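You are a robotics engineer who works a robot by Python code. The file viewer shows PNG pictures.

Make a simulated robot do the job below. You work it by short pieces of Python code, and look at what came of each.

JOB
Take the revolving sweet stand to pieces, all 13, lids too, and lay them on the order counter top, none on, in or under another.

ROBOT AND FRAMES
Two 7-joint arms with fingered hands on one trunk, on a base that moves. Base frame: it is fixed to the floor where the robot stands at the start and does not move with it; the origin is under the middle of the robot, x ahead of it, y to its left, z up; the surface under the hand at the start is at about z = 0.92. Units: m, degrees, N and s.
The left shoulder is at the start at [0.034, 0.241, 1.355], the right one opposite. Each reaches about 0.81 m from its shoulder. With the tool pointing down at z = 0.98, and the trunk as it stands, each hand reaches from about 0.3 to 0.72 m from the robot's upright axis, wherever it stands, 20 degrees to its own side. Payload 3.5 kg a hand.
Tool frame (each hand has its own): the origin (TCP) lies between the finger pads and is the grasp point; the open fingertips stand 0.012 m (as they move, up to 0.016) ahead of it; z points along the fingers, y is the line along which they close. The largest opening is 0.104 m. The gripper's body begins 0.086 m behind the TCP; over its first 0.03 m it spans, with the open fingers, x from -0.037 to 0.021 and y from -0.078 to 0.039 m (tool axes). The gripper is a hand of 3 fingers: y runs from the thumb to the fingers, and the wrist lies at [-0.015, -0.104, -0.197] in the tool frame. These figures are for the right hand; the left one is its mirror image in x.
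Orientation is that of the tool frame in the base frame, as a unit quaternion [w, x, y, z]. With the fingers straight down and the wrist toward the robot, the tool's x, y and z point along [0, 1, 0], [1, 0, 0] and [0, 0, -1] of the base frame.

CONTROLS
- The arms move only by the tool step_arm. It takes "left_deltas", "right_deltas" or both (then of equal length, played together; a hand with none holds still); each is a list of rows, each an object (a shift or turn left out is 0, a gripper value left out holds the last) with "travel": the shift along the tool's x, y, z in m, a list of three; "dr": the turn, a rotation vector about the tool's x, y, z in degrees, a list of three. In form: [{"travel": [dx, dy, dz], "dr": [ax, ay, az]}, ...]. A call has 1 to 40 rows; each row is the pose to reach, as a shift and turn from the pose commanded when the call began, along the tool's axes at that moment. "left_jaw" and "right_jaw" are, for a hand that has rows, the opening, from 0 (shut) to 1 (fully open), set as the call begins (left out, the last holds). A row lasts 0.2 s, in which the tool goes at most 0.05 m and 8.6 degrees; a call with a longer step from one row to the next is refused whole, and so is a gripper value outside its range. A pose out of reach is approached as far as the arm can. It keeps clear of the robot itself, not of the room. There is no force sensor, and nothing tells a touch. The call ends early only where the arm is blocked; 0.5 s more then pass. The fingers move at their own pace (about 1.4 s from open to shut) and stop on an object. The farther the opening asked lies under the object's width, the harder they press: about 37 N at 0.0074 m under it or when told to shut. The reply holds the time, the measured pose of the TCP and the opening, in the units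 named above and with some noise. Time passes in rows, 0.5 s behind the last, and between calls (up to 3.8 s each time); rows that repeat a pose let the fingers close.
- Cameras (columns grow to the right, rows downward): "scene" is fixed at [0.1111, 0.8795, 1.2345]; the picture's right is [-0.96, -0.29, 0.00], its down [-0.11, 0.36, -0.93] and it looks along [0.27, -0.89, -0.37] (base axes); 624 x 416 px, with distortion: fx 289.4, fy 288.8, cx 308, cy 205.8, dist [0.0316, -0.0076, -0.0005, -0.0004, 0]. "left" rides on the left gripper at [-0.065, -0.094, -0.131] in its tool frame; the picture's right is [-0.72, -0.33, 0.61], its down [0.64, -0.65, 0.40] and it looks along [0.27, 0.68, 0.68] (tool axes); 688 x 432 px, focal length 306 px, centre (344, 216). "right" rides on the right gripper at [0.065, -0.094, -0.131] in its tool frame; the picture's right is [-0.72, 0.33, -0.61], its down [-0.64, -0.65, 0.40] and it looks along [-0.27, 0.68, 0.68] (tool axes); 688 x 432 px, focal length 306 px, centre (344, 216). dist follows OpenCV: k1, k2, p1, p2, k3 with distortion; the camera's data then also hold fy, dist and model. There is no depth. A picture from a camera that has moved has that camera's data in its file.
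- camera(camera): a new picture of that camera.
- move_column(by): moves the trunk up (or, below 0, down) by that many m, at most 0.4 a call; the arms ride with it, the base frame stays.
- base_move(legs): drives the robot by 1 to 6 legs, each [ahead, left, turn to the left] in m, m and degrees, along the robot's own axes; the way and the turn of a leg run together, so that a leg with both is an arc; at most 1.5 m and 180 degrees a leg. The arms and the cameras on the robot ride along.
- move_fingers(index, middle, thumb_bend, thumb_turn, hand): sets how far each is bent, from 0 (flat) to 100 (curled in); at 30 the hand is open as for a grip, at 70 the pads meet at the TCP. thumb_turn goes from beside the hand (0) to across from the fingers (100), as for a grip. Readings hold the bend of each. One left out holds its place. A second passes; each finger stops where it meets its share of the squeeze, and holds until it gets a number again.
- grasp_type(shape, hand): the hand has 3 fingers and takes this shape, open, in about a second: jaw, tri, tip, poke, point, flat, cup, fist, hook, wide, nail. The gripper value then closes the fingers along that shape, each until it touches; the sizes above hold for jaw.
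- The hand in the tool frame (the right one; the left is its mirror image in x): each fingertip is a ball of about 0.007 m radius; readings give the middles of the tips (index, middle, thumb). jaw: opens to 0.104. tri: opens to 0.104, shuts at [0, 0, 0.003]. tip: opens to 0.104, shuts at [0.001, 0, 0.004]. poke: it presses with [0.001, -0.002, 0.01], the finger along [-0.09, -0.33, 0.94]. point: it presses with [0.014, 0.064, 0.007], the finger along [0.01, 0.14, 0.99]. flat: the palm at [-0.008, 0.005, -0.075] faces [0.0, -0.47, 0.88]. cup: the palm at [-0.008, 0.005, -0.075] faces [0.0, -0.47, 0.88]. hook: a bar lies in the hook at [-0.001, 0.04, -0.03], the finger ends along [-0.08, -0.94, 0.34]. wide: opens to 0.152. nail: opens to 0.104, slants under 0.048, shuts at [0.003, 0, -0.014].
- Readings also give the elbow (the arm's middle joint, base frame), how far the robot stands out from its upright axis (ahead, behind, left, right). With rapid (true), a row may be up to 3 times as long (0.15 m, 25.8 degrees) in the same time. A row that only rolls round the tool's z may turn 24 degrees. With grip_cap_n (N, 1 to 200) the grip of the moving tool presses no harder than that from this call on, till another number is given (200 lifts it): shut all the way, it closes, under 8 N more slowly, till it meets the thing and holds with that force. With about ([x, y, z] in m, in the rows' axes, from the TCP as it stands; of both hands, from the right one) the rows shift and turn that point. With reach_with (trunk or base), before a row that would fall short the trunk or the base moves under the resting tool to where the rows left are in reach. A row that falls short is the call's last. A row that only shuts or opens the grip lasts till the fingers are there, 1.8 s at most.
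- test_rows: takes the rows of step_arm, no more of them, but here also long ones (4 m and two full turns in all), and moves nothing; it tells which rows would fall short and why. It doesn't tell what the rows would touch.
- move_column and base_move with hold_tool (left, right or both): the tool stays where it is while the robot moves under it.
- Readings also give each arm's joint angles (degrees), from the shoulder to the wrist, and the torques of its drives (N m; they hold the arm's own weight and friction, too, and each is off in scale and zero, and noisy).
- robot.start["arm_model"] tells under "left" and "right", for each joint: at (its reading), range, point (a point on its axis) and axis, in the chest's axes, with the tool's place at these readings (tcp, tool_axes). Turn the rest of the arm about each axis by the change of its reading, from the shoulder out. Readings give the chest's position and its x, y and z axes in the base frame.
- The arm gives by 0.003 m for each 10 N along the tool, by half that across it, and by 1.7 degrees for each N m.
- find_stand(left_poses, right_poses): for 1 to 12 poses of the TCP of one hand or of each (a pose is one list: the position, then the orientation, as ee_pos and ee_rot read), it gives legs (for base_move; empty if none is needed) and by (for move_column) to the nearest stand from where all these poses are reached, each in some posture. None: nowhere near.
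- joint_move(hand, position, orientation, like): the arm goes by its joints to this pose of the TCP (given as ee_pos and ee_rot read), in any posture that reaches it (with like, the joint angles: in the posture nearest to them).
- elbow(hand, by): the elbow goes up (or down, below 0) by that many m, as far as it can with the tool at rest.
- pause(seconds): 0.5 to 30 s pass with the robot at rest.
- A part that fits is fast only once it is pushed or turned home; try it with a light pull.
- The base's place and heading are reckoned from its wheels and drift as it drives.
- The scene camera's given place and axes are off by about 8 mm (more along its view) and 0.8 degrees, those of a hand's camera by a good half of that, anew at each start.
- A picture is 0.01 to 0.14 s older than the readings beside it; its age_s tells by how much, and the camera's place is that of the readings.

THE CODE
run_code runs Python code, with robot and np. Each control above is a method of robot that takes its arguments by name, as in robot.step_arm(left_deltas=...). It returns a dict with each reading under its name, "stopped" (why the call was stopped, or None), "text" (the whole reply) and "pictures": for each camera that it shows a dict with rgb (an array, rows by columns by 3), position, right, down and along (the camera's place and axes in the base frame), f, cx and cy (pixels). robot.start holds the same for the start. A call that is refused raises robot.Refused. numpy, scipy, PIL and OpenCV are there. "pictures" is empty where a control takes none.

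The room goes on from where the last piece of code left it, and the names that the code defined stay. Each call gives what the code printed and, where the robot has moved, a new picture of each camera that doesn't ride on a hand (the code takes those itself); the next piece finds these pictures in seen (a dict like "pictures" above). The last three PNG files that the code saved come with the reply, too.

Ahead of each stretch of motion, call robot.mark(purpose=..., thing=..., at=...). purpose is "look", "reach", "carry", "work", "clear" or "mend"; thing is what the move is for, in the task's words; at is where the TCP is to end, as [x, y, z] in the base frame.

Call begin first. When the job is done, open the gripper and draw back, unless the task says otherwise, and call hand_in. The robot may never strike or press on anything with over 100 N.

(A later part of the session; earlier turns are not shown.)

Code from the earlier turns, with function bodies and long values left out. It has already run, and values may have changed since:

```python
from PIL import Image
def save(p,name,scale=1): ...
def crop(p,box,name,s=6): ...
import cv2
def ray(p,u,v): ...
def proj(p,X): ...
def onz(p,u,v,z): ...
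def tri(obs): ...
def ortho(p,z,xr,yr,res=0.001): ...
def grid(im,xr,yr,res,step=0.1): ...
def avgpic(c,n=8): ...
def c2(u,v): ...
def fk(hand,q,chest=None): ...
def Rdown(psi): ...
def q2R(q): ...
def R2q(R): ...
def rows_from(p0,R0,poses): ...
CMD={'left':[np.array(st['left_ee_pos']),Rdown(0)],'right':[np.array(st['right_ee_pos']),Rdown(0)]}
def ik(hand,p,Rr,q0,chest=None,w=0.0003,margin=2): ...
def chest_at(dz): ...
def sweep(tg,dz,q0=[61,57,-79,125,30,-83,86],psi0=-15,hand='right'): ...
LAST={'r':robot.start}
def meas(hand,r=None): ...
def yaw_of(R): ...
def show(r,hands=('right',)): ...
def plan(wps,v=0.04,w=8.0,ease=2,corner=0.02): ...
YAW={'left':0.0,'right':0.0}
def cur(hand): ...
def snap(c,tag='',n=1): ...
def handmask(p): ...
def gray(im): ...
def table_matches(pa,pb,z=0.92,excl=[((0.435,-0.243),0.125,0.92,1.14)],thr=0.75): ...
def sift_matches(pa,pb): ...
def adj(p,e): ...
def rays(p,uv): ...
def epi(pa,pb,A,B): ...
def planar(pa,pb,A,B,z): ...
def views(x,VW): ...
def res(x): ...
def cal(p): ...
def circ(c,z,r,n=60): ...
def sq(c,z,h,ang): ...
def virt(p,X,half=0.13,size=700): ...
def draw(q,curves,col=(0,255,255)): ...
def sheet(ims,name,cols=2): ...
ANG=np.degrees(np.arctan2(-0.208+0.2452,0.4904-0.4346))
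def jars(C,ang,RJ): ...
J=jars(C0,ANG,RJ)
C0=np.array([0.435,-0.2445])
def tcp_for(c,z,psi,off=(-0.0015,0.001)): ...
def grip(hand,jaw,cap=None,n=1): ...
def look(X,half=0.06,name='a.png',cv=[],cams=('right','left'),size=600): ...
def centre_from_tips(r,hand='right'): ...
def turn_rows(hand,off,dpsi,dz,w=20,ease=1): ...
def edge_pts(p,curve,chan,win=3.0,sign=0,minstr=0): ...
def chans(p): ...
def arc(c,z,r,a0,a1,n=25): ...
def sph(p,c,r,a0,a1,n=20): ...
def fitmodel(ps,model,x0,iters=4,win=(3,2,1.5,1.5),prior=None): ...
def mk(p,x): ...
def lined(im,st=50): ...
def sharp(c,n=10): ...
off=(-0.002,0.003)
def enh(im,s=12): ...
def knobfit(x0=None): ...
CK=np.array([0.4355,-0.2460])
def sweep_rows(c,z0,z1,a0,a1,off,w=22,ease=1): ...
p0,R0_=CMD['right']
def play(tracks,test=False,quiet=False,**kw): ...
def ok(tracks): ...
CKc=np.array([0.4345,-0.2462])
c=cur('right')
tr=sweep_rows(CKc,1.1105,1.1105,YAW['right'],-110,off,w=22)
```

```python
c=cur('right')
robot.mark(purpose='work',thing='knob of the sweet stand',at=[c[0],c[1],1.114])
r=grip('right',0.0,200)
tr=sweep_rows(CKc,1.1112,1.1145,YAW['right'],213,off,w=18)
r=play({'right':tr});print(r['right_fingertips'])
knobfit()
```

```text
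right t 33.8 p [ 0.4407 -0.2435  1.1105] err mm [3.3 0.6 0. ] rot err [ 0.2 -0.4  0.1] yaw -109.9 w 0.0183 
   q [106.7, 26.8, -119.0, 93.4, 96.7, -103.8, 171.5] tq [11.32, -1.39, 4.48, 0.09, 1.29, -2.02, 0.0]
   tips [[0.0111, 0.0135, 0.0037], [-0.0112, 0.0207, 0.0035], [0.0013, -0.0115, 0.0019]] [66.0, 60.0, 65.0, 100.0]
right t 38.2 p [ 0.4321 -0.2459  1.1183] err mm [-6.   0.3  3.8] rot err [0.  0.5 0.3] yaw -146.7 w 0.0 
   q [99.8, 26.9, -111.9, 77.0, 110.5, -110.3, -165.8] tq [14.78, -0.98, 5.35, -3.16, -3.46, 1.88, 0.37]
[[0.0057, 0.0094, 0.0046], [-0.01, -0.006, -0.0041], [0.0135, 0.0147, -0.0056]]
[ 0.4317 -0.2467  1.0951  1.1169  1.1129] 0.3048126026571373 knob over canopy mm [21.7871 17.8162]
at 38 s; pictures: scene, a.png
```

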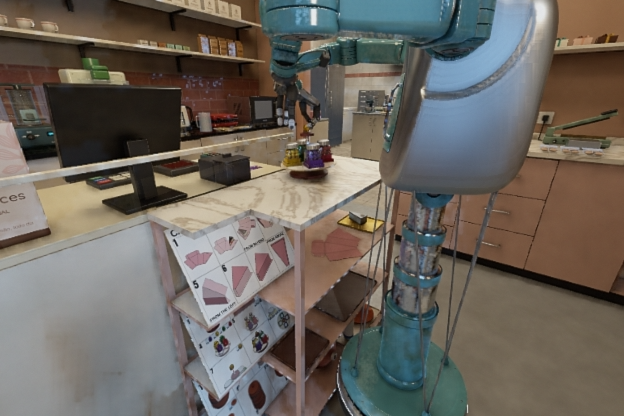

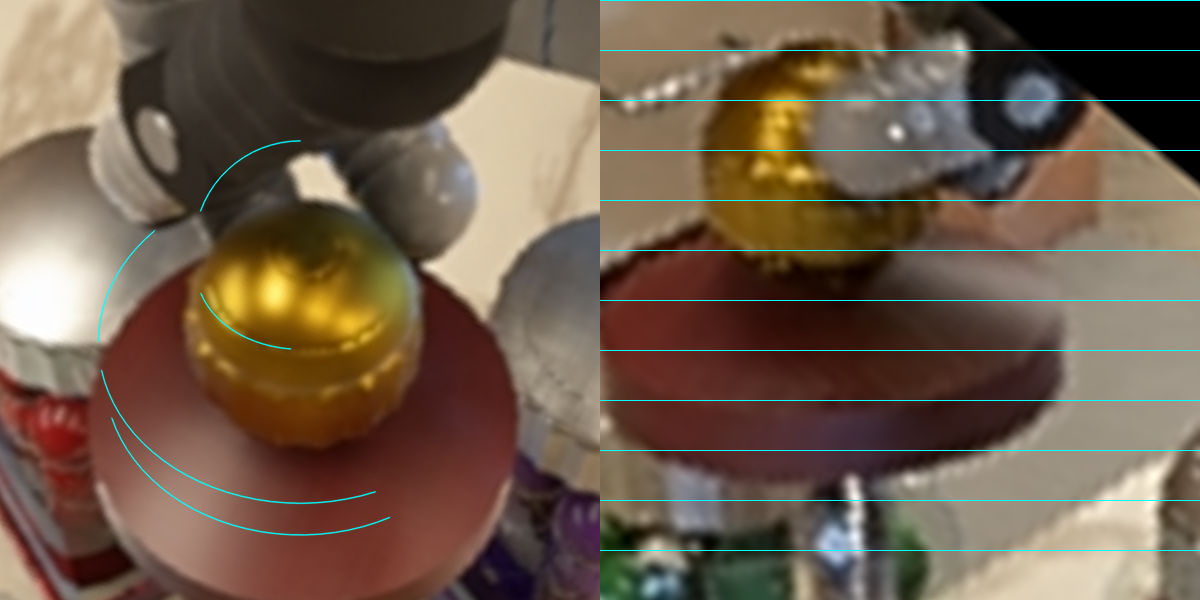

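```python
print(r['text'])
Rn=cal(sharp('right',4));Ln=cal(sharp('left',4))
save(Rn,'b.png',2)
cvs=[circ(C0,1.094,0.0275),circ(C0,0.974,0.112)]+[sq(c,0.984,0.0325,ANG) for c in J.values()]
sheet([draw(virt(Ln,[*C0,1.03],0.14,750),cvs),draw(virt(Rn,[*C0,1.03],0.14,750),cvs)],'a.png')
crop(avgpic('scene',4),(265,95,355,190),'c.png',10)
```

```text
time: 38.2
left_ee_pos: [0.3982, 0.0987, 1.161]
left_ee_rot: [0.003, 0.966, 0.258, -0.001]
left_width: 0.1038
left_shape: jaw
left_bend: [30.0, 30.0, 30.0, 97.0]
left_fingertips: [[-0.006, 0.0582, 0.0031], [0.0105, 0.0588, 0.0041], [-0.0001, -0.0588, 0.0019]]
left_joint angles: [89.6, 50.1, -87.1, 122.4, -99.6, 55.4, -165.1]
left_joint torques: [10.98, -0.03, 5.77, 0.33, -0.02, -1.04, 0.11]
left_elbow: [0.2497, 0.4569, 1.352]
right_ee_pos: [0.4321, -0.2459, 1.1183]
right_ee_rot: [0.002, 0.88, -0.475, -0.004]
right_width: 0.0
right_shape: jaw
right_bend: [68.0, 75.0, 76.0, 97.0]
right_fingertips: [[0.0057, 0.0094, 0.0046], [-0.01, -0.006, -0.0041], [0.0135, 0.0147, -0.0056]]
right_joint angles: [99.8, 26.9, -111.9, 77.0, 110.5, -110.3, -165.8]
right_joint torques: [14.78, -0.98, 5.35, -3.16, -3.46, 1.88, 0.37]
right_elbow: [0.3134, -0.3546, 1.3858]
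right joints allow a turn about the tool's z of: [160.0, -10.0]
trunk travel left (down, up): [-0.45, 0.304]
robot x, y, heading: [-0.0024, -0.0016, 0.2]
stands out: [0.581, 0.24, 0.516, 0.429]
chest position: [0.0118, 0.0006, 1.359]
chest axes: [[0.9994, -0.0001, -0.0359], [0.0001, 1.0, -0.0002], [0.0359, 0.0002, 0.9994]]
at 38 s; pictures: b.png, a.png, c.png
```

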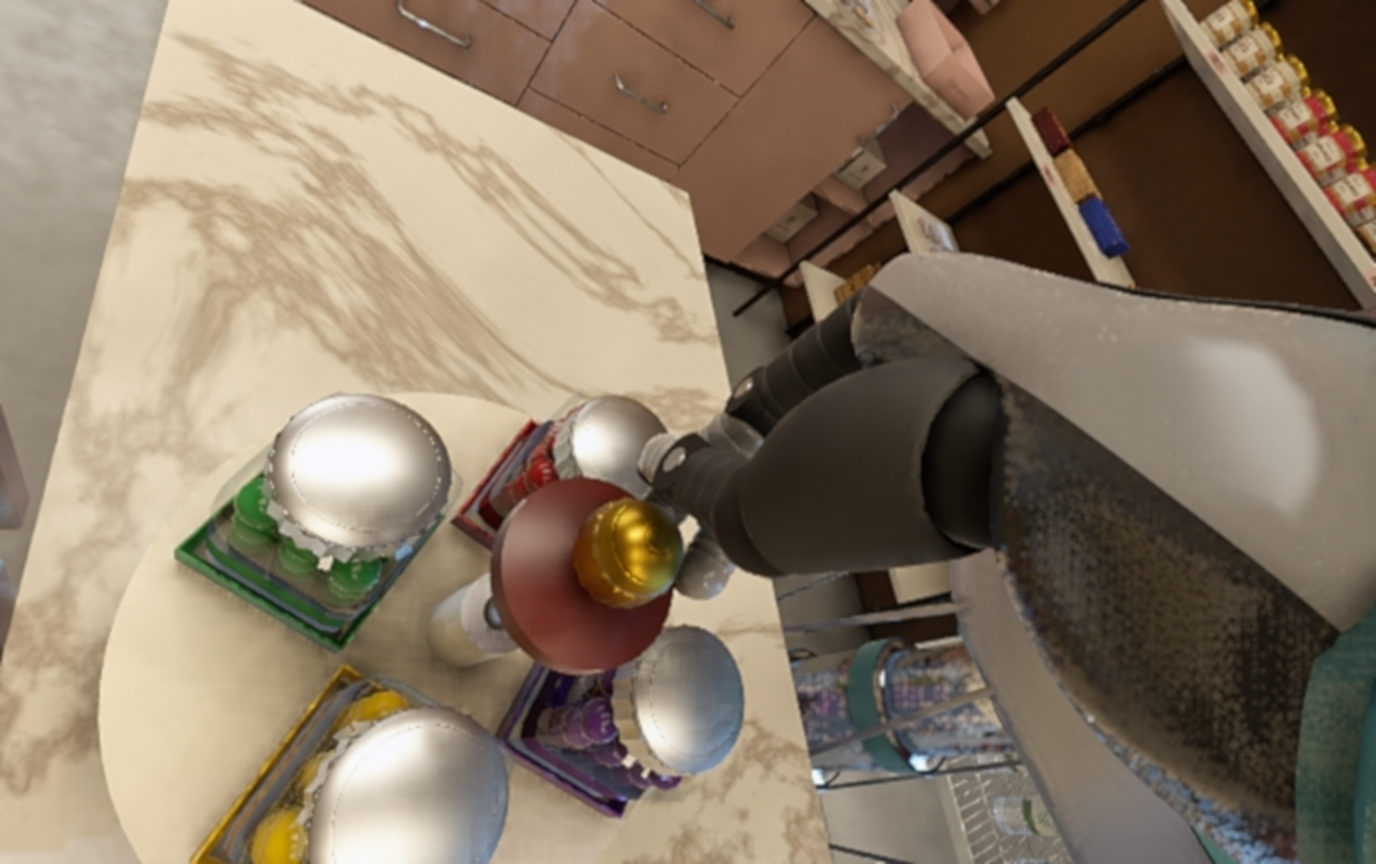

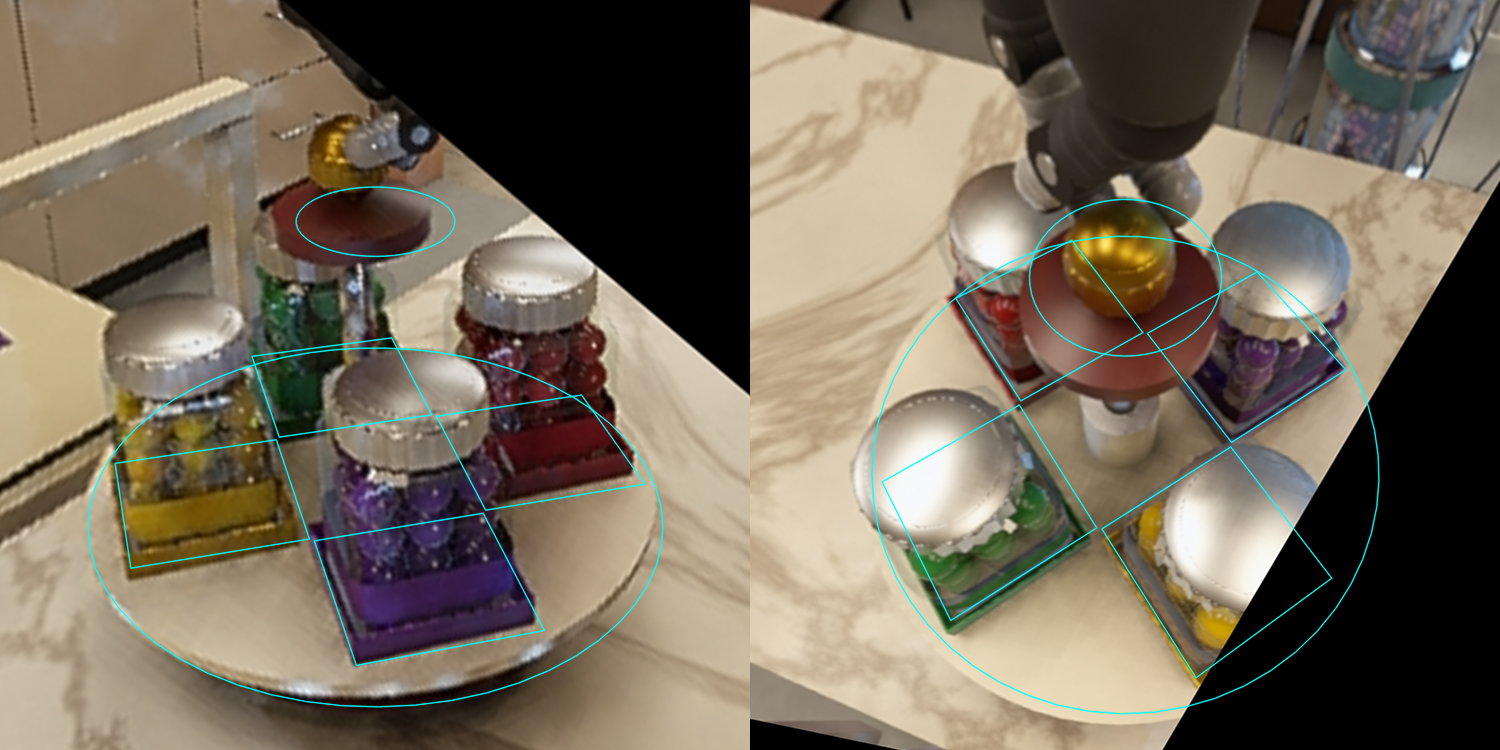

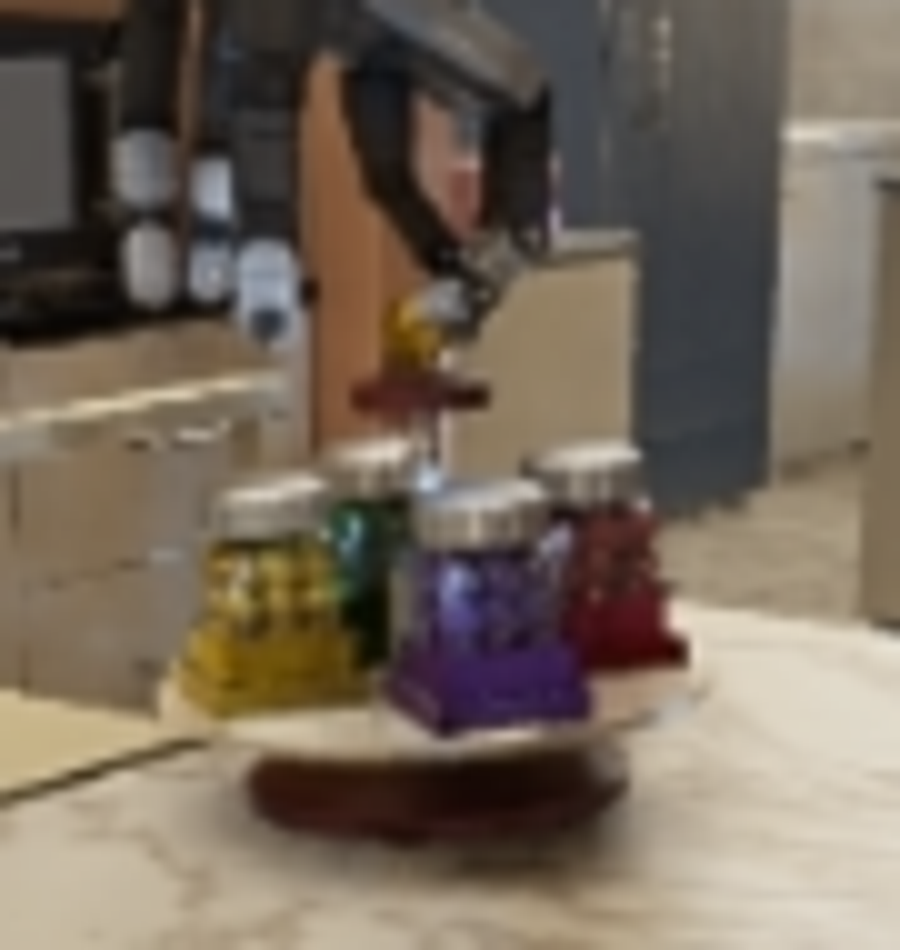

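```python
c=np.array(cur('right'))
tr=[c+[-0.003*k,0,0.0005*k,0] for k in range(1,8)]+[c+[-0.023,0,0.012,0],c+[-0.022,0,0.026,0],c+[-0.020,0,0.036,0]]
robot.mark(purpose='mend',thing='knob of the sweet stand',at=[float(x) for x in tr[-1][:3]])
r=play({'right':tr});print(r['right_fingertips'])
Rn=cal(sharp('right',4));Ln=cal(sharp('left',4))
sheet([draw(virt(Ln,[*C0,1.03],0.14,750),cvs),draw(virt(Rn,[*C0,1.03],0.14,750),cvs)],'a.png')
sheet([virt(Rn,[*C0,1.10],0.04,600)['rgb'],lined(virt(Ln,[*C0,1.10],0.035,600)['rgb'])],'b.png')
```

```text
right t 40.7 p [ 0.42   -0.2452  1.1519] err mm [1.9 1.  1.4] rot err [-0.2 -0.   0.3] yaw -146.7 w 0.0 
   q [103.6, 29.9, -110.3, 83.6, 113.0, -112.4, -161.6] tq [12.16, -1.46, 5.29, -0.93, 0.24, -0.81, 0.08]
[[0.005, 0.0, 0.0013], [-0.0104, -0.0065, -0.0031], [0.0145, 0.0164, -0.0062]]
at 41 s; pictures: scene, a.png, b.png
```

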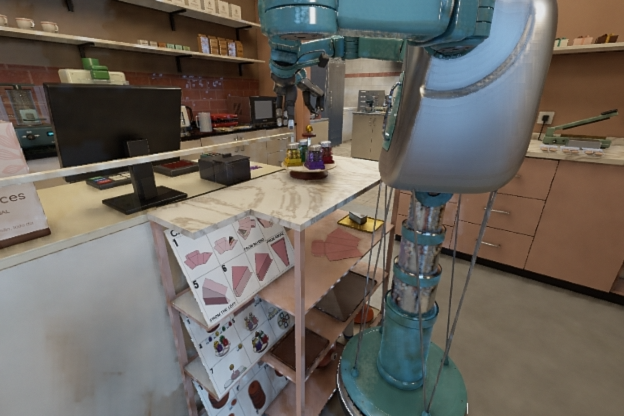

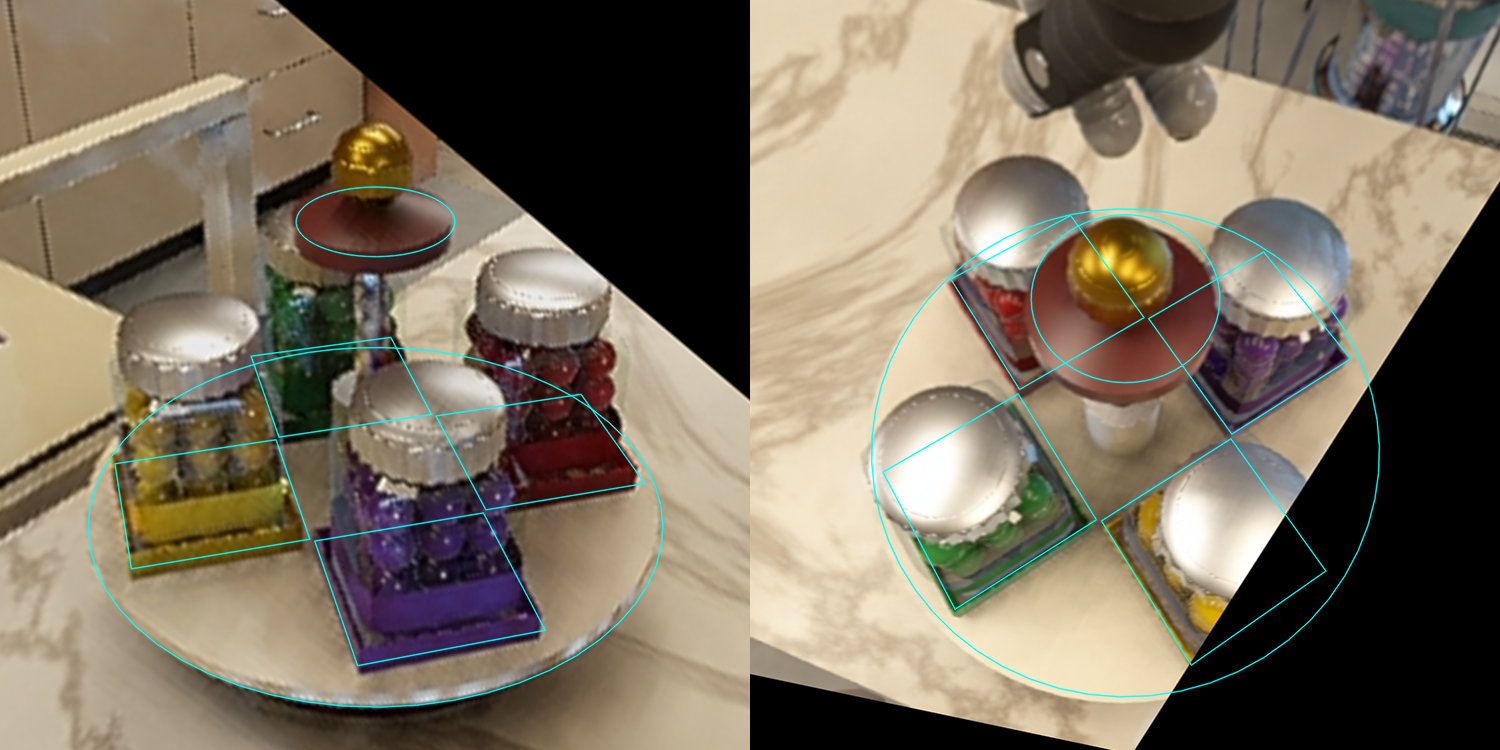

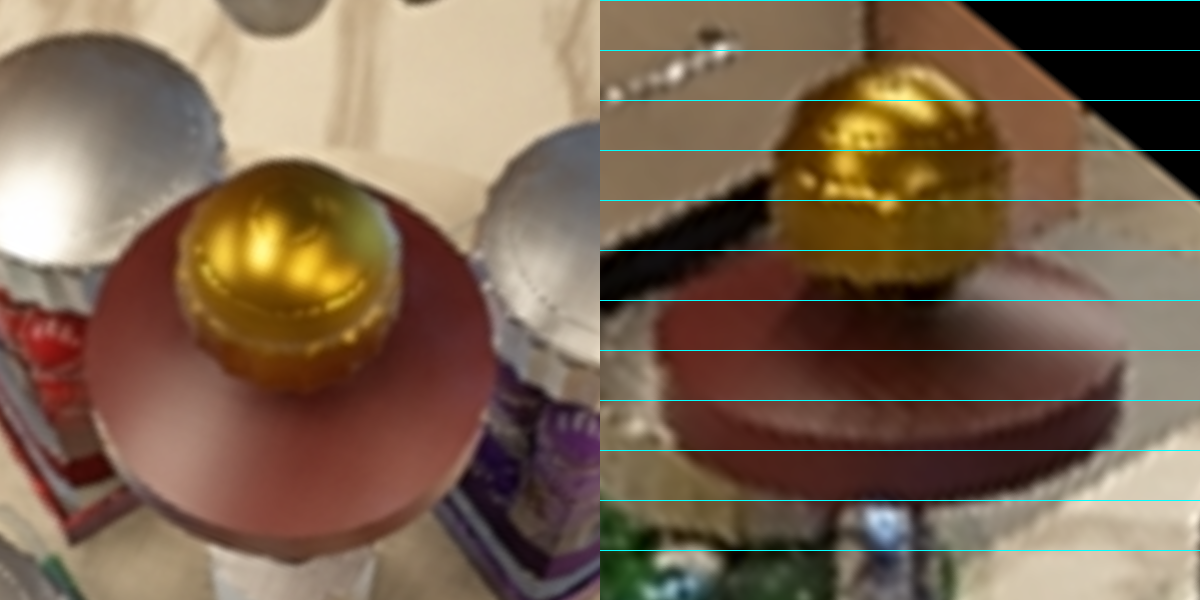

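```python
CK=np.array([0.4355,-0.2459])
CMD['right'][0]=CMD['right'][0]+[0.0013,0.0003,0.001]
BIAS=np.array([0.0015,-0.0019,0.0])
cal0=cal
def cal(p):
    q=cal0(p)
    if p['cam']=='right':
        Rc=np.stack([p['right'],p['down'],p['along']],1)
        Rtc=np.array([[-0.72,0.33,-0.61],[-0.64,-0.65,0.40],[-0.27,0.68,0.68]]).T
        q['position']=q['position']-Rc@Rtc.T@BIAS
    return q
off=(-0.0018,0.0022)
c=np.array(cur('right'))
tr=sweep_rows(CK,1.1515,1.1515,YAW['right'],-100,off,w=21)
n=len(tr);s=np.linspace(0,1,n+1)[1:]
d0=c[:2]-np.array(tcp_for(CK,1.15,c[3],off))[:2]
tr[:,:2]+=np.clip(1-s/0.5,0,1)[:,None]*d0
tr[:,2]=np.interp(s,[0,0.4,1],[1.1515,1.1515,1.127])
e=tr[-1].copy()
tr=np.vstack([tr,[[e[0],e[1],z,e[3]] for z in (1.119,1.1135)]])
robot.mark(purpose='mend',thing='knob of the sweet stand',at=[float(x) for x in tr[-1][:3]])
if ok({'right':tr}):
    try:
        r=play({'right':tr},right_jaw=0.45);print(r['right_fingertips'])
        knobfit([*CK,1.094,1.1165,1.115])
    except robot.Refused as ex: print(ex)
```

```text
18 rows: every row is in reach
row 1 steps farther than a row can; nothing moved
at 41 s; pictures: scene
```

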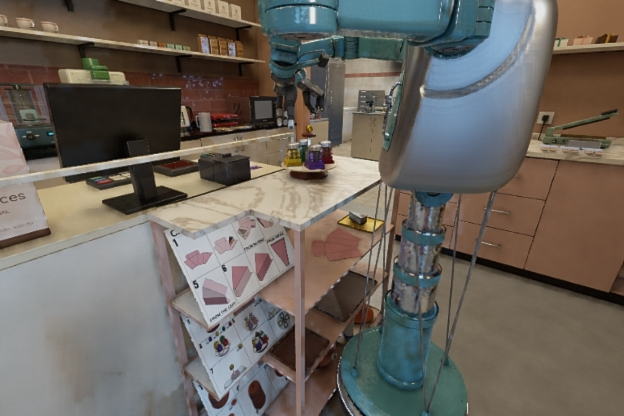

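```python
c=np.array(cur('right'))
a0=c[3]
head=[[*(c[:2]+(np.array(tcp_for(CK,0,a0-20,off)[:2])-c[:2])*f),1.1515,a0-d] for f,d in ((0.25,4),(0.7,12),(1,20))]
mid=sweep_rows(CK,1.1515,1.1515,a0-20,-72,off,w=21,ease=0)
tail=[tcp_for(CK,z,a,off) for z,a in ((1.143,-80),(1.131,-88),(1.120,-96),(1.1135,-100))]
tr=np.vstack([head,mid,tail])
robot.mark(purpose='mend',thing='knob of the sweet stand',at=[float(x) for x in tr[-1][:3]])
if ok({'right':tr}):
    try:
        r=play({'right':tr},right_jaw=0.45);print(r['right_fingertips'])
        knobfit([*CK,1.094,1.1165,1.115])
    except robot.Refused as ex: print(ex)
```

```text
20 rows: every row is in reach
right t 45.2 p [ 0.4377 -0.2443  1.113 ] err mm [ 0.  -0.3 -0.5] rot err [-0.2  0.1 -0.2] yaw -100.2 w 0.0459 
   q [105.1, 28.9, -116.7, 98.2, 89.9, -104.7, 165.8] tq [11.18, -1.21, 5.08, -0.59, -0.28, -0.66, 0.11]
[[0.0056, 0.0295, 0.0044], [-0.0113, 0.0303, 0.004], [0.0001, -0.0325, 0.0028]]
[ 0.4351 -0.2461  1.0943  1.1172  1.1151] 0.19043460153638977 knob over canopy mm [22.8738 20.8219]
at 45 s; pictures: scene, a.png
```

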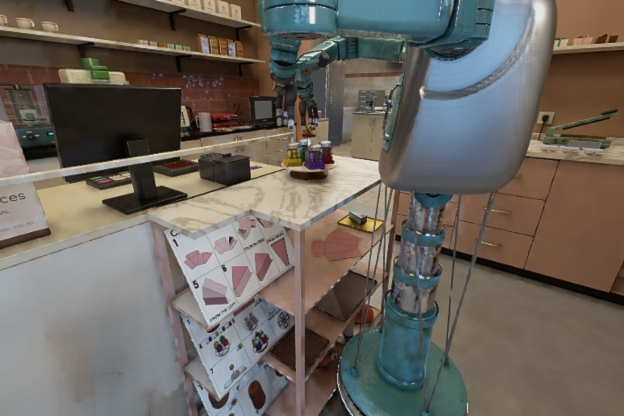

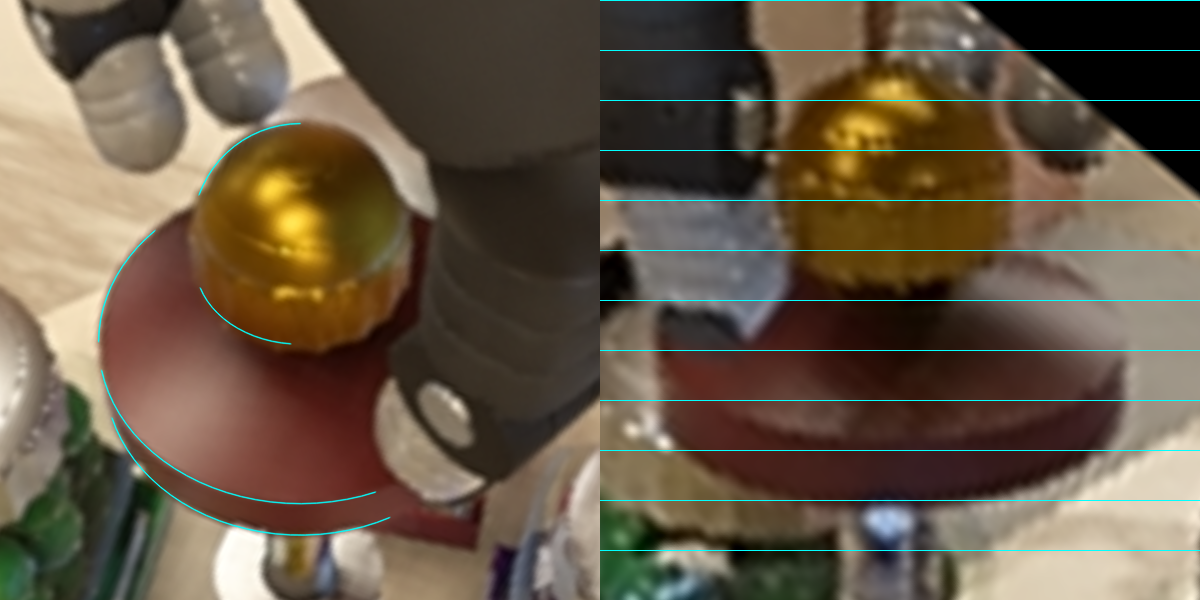

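```python
robot.mark(purpose='work',thing='knob of the sweet stand',at=[float(x) for x in cur('right')[:3]])
r=grip('right',0.0,14)
print(centre_from_tips(r))
p=sharp('right',3);Image.fromarray(cv2.resize(p['rgb'][215:335,255:375],None,fx=6,fy=6,interpolation=cv2.INTER_CUBIC)).save('a.png')
```

```text
right t 47.2 p [ 0.4384 -0.245   1.1122] err mm [ 0.7 -1.  -1.3] rot err [0.  0.1 0.1] yaw -99.9 w 0.0221 
   q [105.1, 28.9, -116.7, 98.3, 89.7, -104.5, 165.6] tq [11.15, -1.65, 5.08, -0.56, 0.02, -0.86, 0.09]
   tips [[0.0056, 0.0182, 0.0043], [-0.0107, 0.0195, 0.0037], [0.0006, -0.0143, 0.0026]] [62.0, 60.0, 62.0, 100.0]
(array([-0.0038,  0.003 ]), np.float64(0.017867109781558158))
at 47 s; pictures: scene, a.png
```

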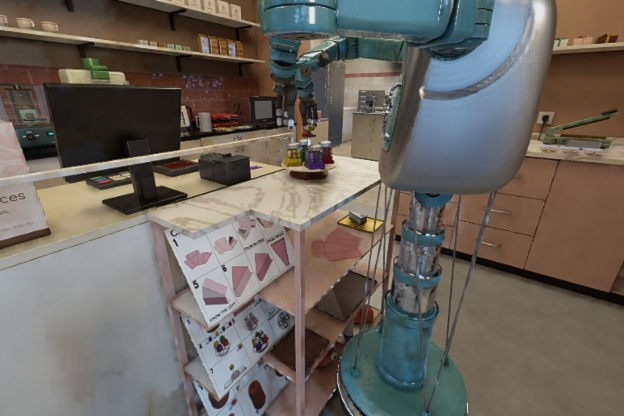

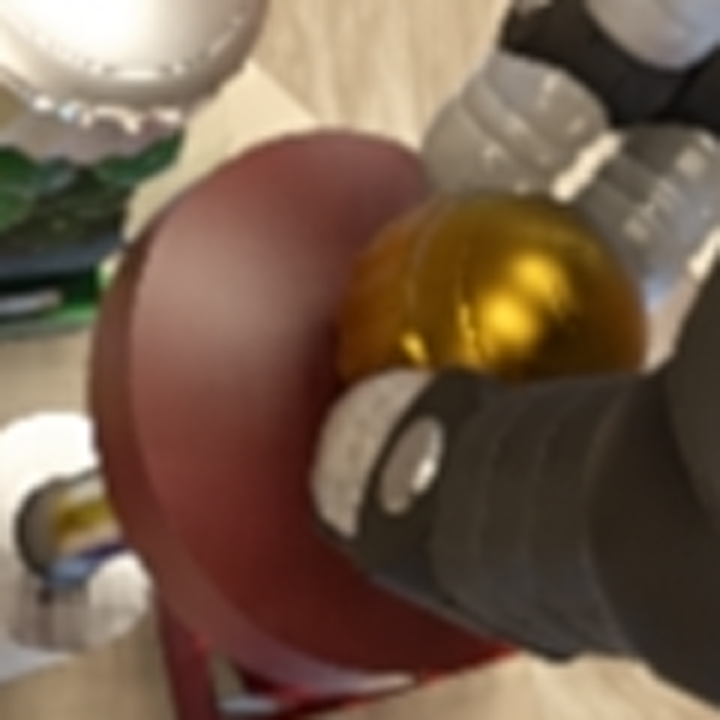

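```python
CK=np.array([0.4352,-0.2460]);off=(-0.0016,0.0020)
tr=sweep_rows(CK,1.1132,1.1137,YAW['right'],55,off,w=16)
robot.mark(purpose='work',thing='knob of the sweet stand',at=[float(x) for x in tcp_for(CK,1.115,212,off)[:3]])
r=play({'right':tr});print(r['right_fingertips'],centre_from_tips(r))
t=np.array(r['right_fingertips'])
if t[0,0]<0.0085 and abs(t[2,0])<0.003 and r['right_width']>0.018:
    tr=sweep_rows(CK,1.1137,1.1150,YAW['right'],212,off,w=16)
    r=play({'right':tr});print(r['right_fingertips'],centre_from_tips(r))
knobfit([*CK,1.094,1.118,1.116])
```

```text
right t 49.9 p [ 0.4294 -0.247   1.1121] err mm [-3.3 -0.3 -1.6] rot err [ 0.1 -0.1  0.3] yaw 55.3 w 0.0217 
   q [110.7, 66.8, -121.4, 113.3, 101.7, -38.0, -17.2] tq [8.4, -2.81, 6.61, -2.11, -0.81, 1.7, 0.02]
[[0.0058, 0.0168, 0.0031], [-0.0106, 0.0187, 0.0031], [0.0005, -0.0146, 0.002]] (array([-0.0042,  0.0023]), np.float64(0.017574281372363373))
right t 52.6 p [ 0.4396 -0.2491  1.1132] err mm [ 1.9 -2.8 -1.8] rot err [-0.1 -0.1  0.3] yaw -147.7 w 0.0206 
   q [99.8, 27.7, -110.8, 77.0, 109.7, -110.7, -165.2] tq [11.62, -2.43, 5.65, 0.37, 1.23, -0.1, 0.03]
[[0.0058, 0.0168, 0.0031], [-0.0102, 0.0198, 0.002], [0.0007, -0.0146, 0.0034]] (array([-0.0052,  0.0025]), np.float64(0.018048139458879935))
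[ 0.4356 -0.2459  1.0936  1.1166  1.1149] 0.20317265589196246 knob over canopy mm [23.0263 21.2845]
at 53 s; pictures: scene, a.png
```

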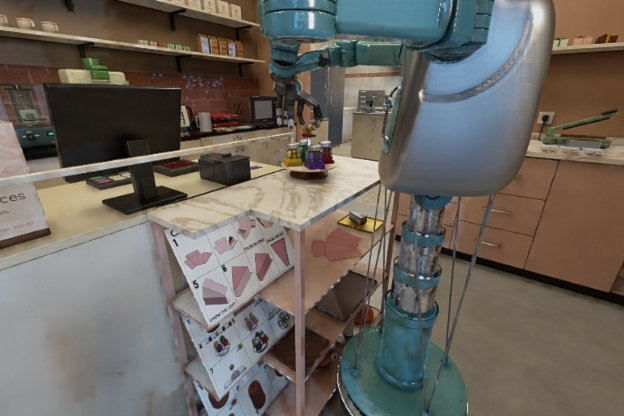

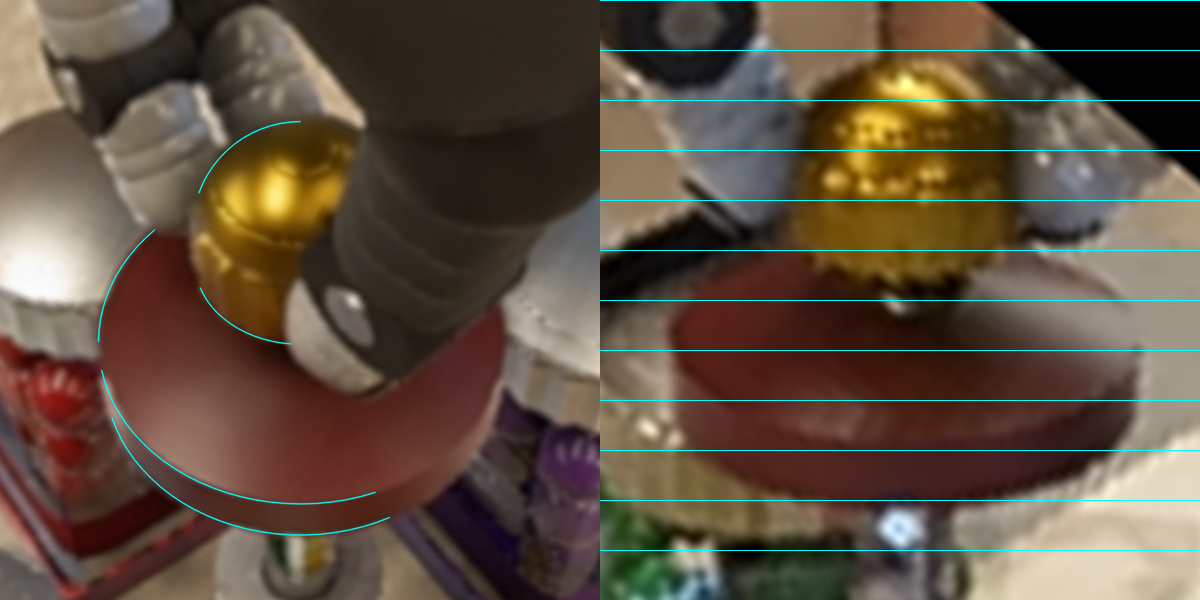

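```python
off=(-0.0040,0.0022)
tr=[tcp_for(CK,1.1155,212,(-0.003,0.0022)),tcp_for(CK,1.1168,212,off)]
robot.mark(purpose='work',thing='knob of the sweet stand',at=[float(x) for x in tr[-1][:3]])
r=play({'right':tr});print(r['right_fingertips'],centre_from_tips(r))
knobfit([*CK,1.094,1.118,1.116])
```

```text
right t 53.2 p [ 0.4395 -0.2502  1.1156] err mm [ 0.3 -2.  -1.2] rot err [-0.1 -0.1  0.3] yaw -147.7 w 0.0205 
   q [99.7, 27.7, -110.7, 76.6, 109.7, -110.9, -165.5] tq [13.14, -1.97, 6.2, -0.88, 0.51, -0.64, 0.16]
[[0.0067, 0.0178, 0.0038], [-0.0107, 0.0205, 0.0041], [-0.0006, -0.0139, 0.0019]] (array([-0.0044,  0.0037]), np.float64(0.01797310469983678))
[ 0.4358 -0.2456  1.0933  1.1162  1.1152] 0.21272562829389463 knob over canopy mm [22.8706 21.9035]
at 53 s; pictures: scene, a.png
```

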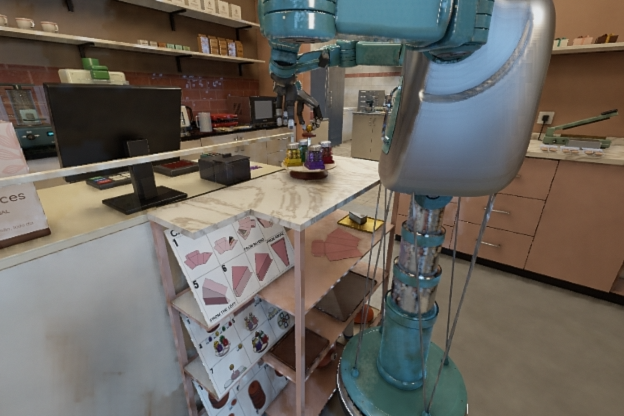

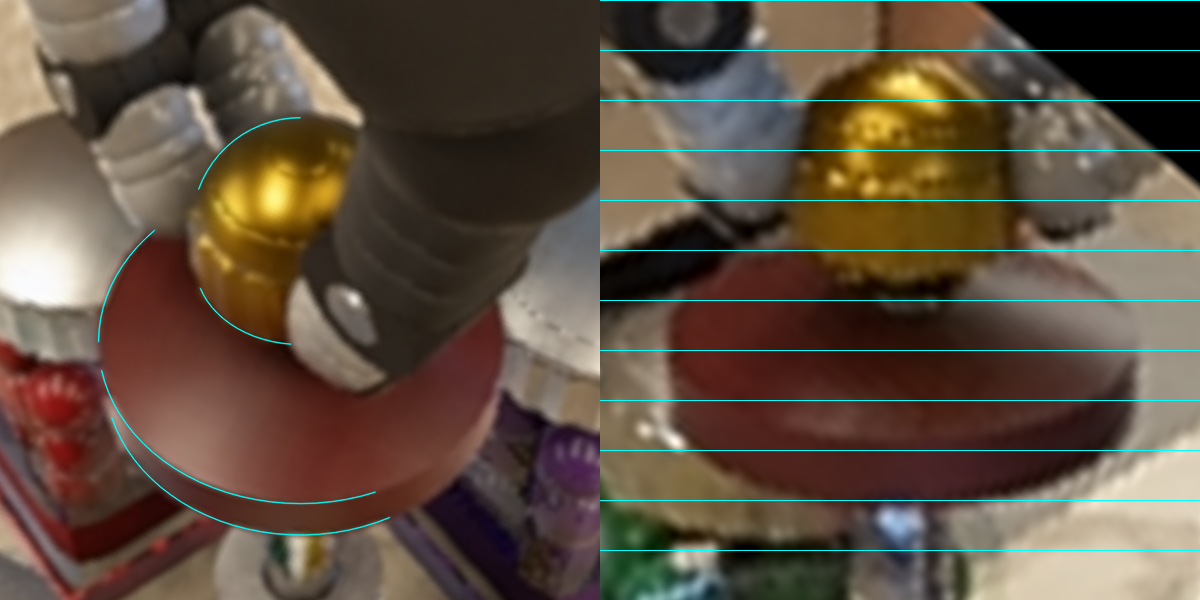

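```python
c=cur('right')
r=play({'right':[[c[0],c[1]-0.0007,1.1186,c[3]]]});print(r['right_fingertips'],centre_from_tips(r))
knobfit([*CK,1.094,1.118,1.116])
```

```text
right t 53.7 p [ 0.4408 -0.2491  1.1154] err mm [ 1.6 -0.2 -3.2] rot err [-0.1  0.1  0.1] yaw -147.9 w 0.0193 
   q [99.8, 27.8, -110.6, 76.9, 109.9, -111.0, -165.1] tq [14.47, -1.4, 6.33, -0.06, 0.9, -1.39, 0.19]
[[0.0075, 0.0169, 0.0042], [-0.0106, 0.0207, 0.0043], [-0.0008, -0.0143, 0.0027]] (array([-0.0048,  0.0035]), np.float64(0.018198673303000193))
[ 0.4364 -0.246   1.0933  1.1162  1.1148] 0.15389306295909963 knob over canopy mm [22.8777 21.5063]
at 54 s; pictures: scene, a.png
```

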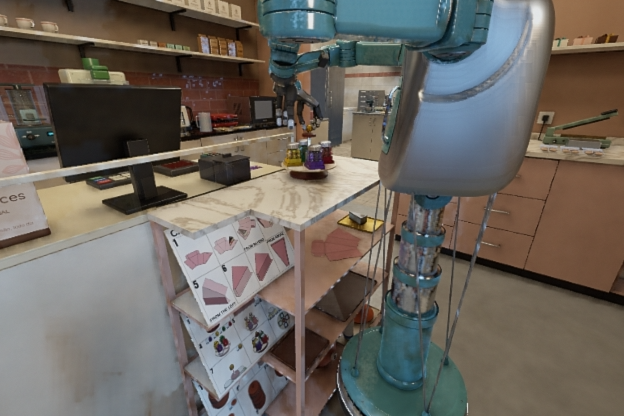

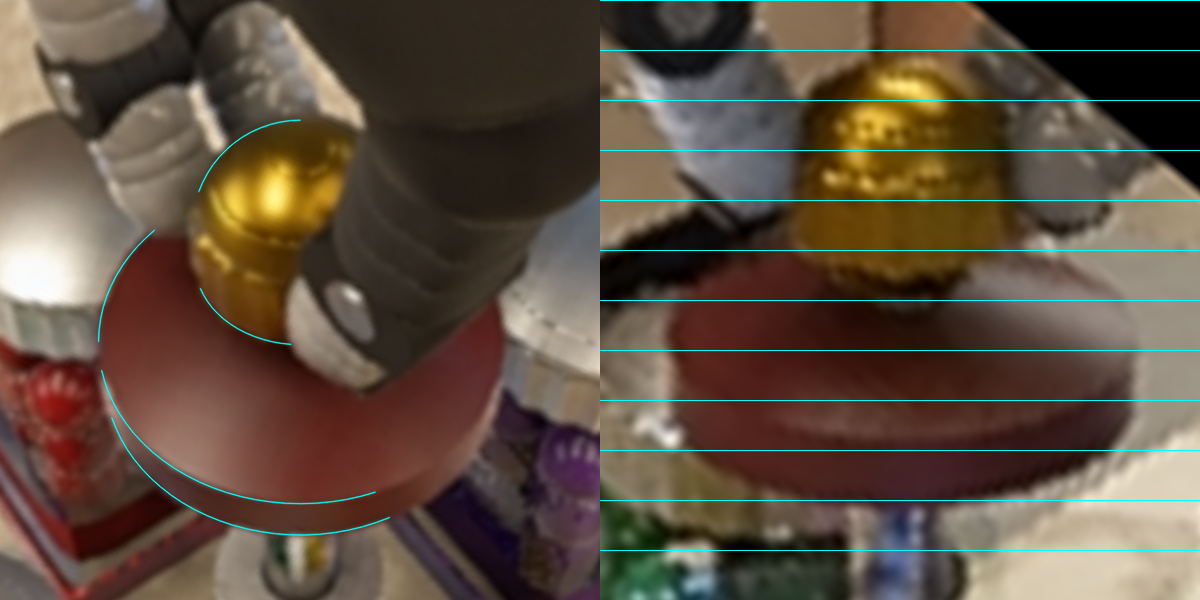

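```python
def rewind(C,z,a1,off,jaw,lift=0.004):
    c=cur('right')
    tr=sweep_rows(C,z,z,YAW['right'],a1,off,w=21)
    tr[:,2]+=lift*np.sin(np.linspace(0,np.pi,len(tr)))
    h1=[c[0],c[1],z,c[3]];h2=tcp_for(C,z,c[3],off)
    r=play({'right':np.vstack([h1,h2,tr])},right_jaw=jaw);return r
off0=(-0.0012,0.002)
robot.mark(purpose='reach',thing='knob of the sweet stand',at=[float(x) for x in tcp_for(CK,1.1148,-103,off0)[:3]])
r=rewind(CK,1.1148,-103,off0,0.42,lift=0.003)
robot.mark(purpose='work',thing='knob of the sweet stand',at=[float(x) for x in tcp_for(CK,1.117,212,off0)[:3]])
r=grip('right',0.0,14);print(centre_from_tips(r))
def goodgrip(r):
    t=np.array(r['right_fingertips']);return t[0,0]<0.0085 and abs(t[2,0])<0.003 and r['right_width']>0.018
off=(-0.0026,0.002)
if goodgrip(r):
    r=play({'right':sweep_rows(CK,1.1146,1.1156,YAW['right'],55,off,w=16)});print(r['right_fingertips'],centre_from_tips(r))
knobfit([*CK,1.094,1.1175,1.116])
```

```text
right t 58.1 p [ 0.4358 -0.2449  1.1143] err mm [-1.  -0.6 -0.5] rot err [ 0.   0.1 -0.2] yaw -103.2 w 0.0428 
   q [106.8, 28.3, -117.8, 97.4, 92.9, -104.3, 167.5] tq [11.06, -1.5, 4.9, -0.96, -0.34, -0.57, 0.13]
right t 60.0 p [ 0.4372 -0.2454  1.1146] err mm [ 0.4 -1.1 -0.2] rot err [0.  0.1 0.1] yaw -102.9 w 0.0199 
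   q [106.7, 28.3, -117.9, 97.5, 92.7, -104.2, 167.3] tq [11.25, -1.72, 5.13, -0.64, -0.01, -0.65, 0.12]
   tips [[0.0064, 0.0175, 0.0044], [-0.0118, 0.0189, 0.0044], [-0.0001, -0.0154, 0.0031]] [61.0, 61.0, 63.0, 100.0]
(array([-0.0039,  0.0024]), np.float64(0.01824779821293687))
right t 62.6 p [ 0.4324 -0.2459  1.115 ] err mm [ 0.5  0.2 -0.6] rot err [ 0.1  0.1 -0.1] yaw 54.9 w 0.019 
   q [107.7, 67.0, -118.9, 112.8, 100.6, -38.2, -16.7] tq [9.11, -2.89, 7.35, -0.5, 0.2, 1.58, 0.13]
[[0.0061, 0.0171, 0.0041], [-0.0107, 0.0179, 0.0029], [0.0021, -0.0158, 0.0034]] (array([-0.0031,  0.0015]), np.float64(0.018073165321638225))
[ 0.4299 -0.25    1.1043  1.1243  1.1203] 0.3844586005002848 knob over canopy mm [20.0098 16.026 ]
at 63 s; pictures: scene, a.png
```

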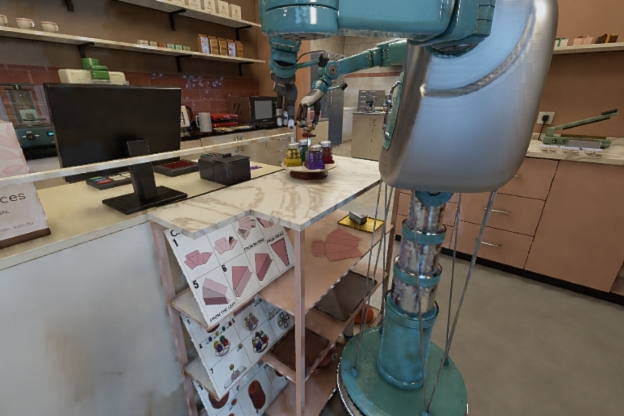

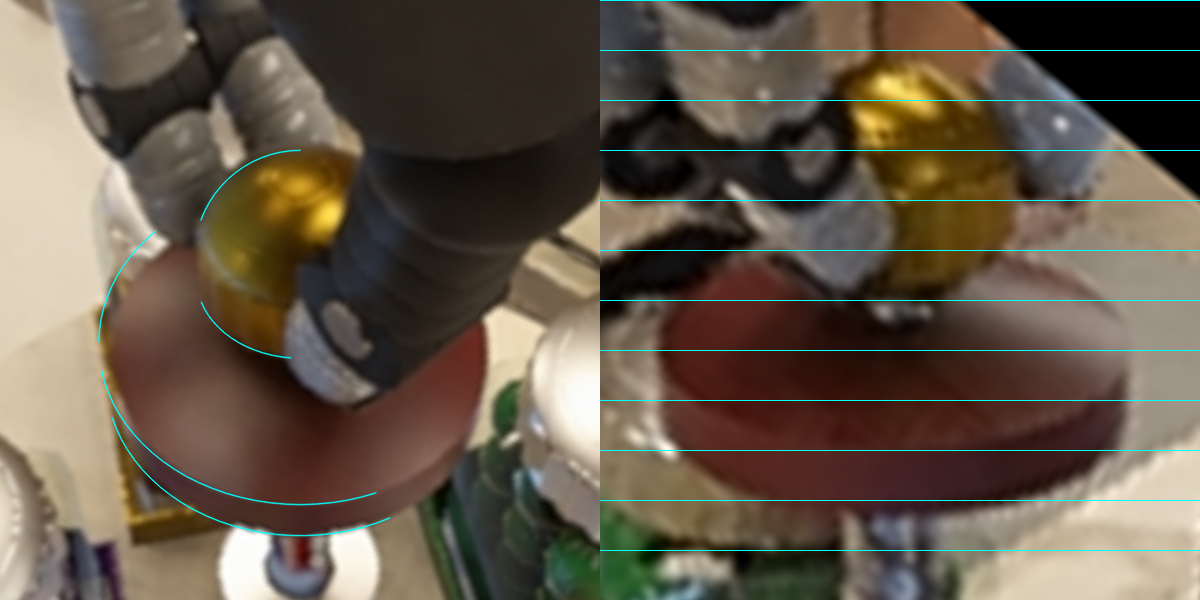

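```python
r=play({'right':sweep_rows(CK,1.1156,1.1182,YAW['right'],212,off,w=16)});print(r['right_fingertips'],centre_from_tips(r))
knobfit([*CK,1.094,1.119,1.118])
```

```text
right t 65.2 p [ 0.4389 -0.2476  1.1166] err mm [ 0.6 -0.5 -1.6] rot err [ 0.5 -0.  -0.1] yaw -148.1 w 0.0182 
   q [98.0, 28.0, -109.3, 76.5, 108.7, -110.8, -165.1] tq [13.39, -2.51, 6.16, -0.03, 0.88, -0.36, 0.0]
[[0.0074, 0.0179, 0.0031], [-0.0124, 0.019, 0.0035], [0.001, -0.0153, 0.0027]] (array([-0.0034,  0.0028]), np.float64(0.01858119776264449))
[ 0.4353 -0.2458  1.0936  1.1175  1.1167] 0.2674361644790114 knob over canopy mm [23.9607 23.159 ]
at 65 s; pictures: scene, a.png
```

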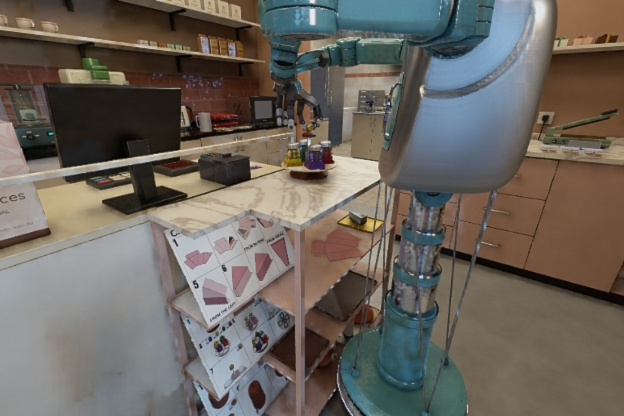

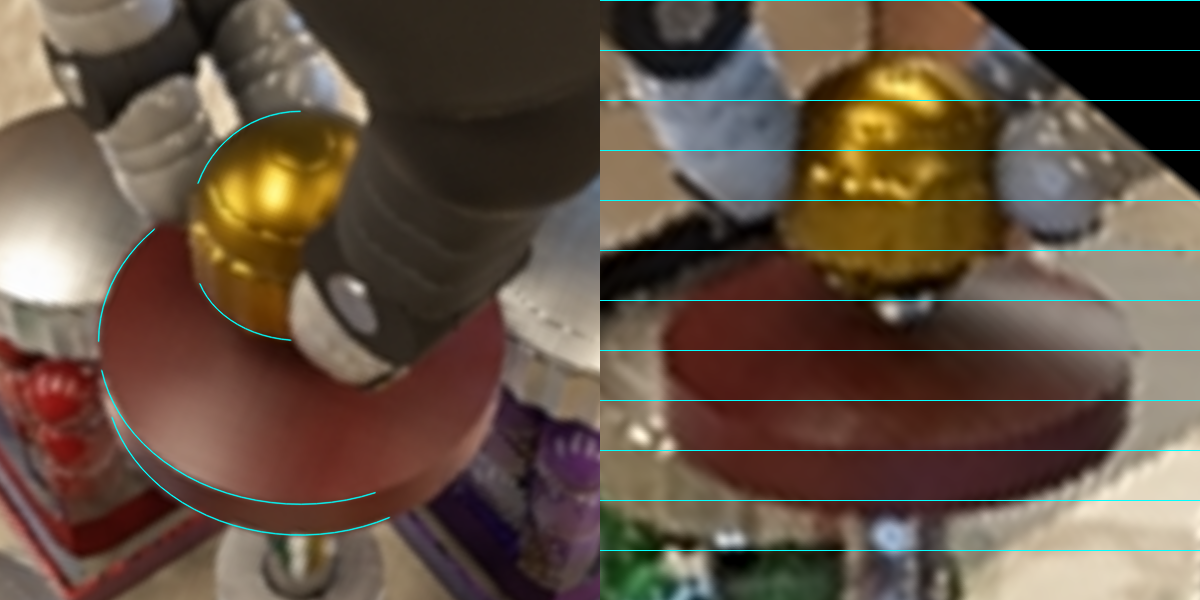

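```python
c=cur('right')
r=play({'right':[[c[0]+0.0003,c[1]-0.0005,1.1200,c[3]]]});print(r['right_fingertips'],centre_from_tips(r))
knobfit([*CK,1.094,1.119,1.118])
```

```text
right t 65.9 p [ 0.439  -0.2495  1.1157] err mm [ 0.4 -1.9 -4.3] rot err [ 0.3 -0.  -0.1] yaw -148.1 w 0.0183 
   q [98.4, 27.5, -110.9, 76.1, 109.3, -109.8, -165.5] tq [15.58, -1.83, 6.74, -0.47, 0.42, -1.56, 0.22]
[[0.0061, 0.0165, 0.0041], [-0.0124, 0.019, 0.0035], [-0.0003, -0.0149, 0.0035]] (array([-0.0052,  0.0025]), np.float64(0.018037524933979004))
[ 0.4355 -0.2466  1.0949  1.1189  1.1173] 0.18971805916028966 knob over canopy mm [24.0332 22.4327]
at 66 s; pictures: scene, a.png
```

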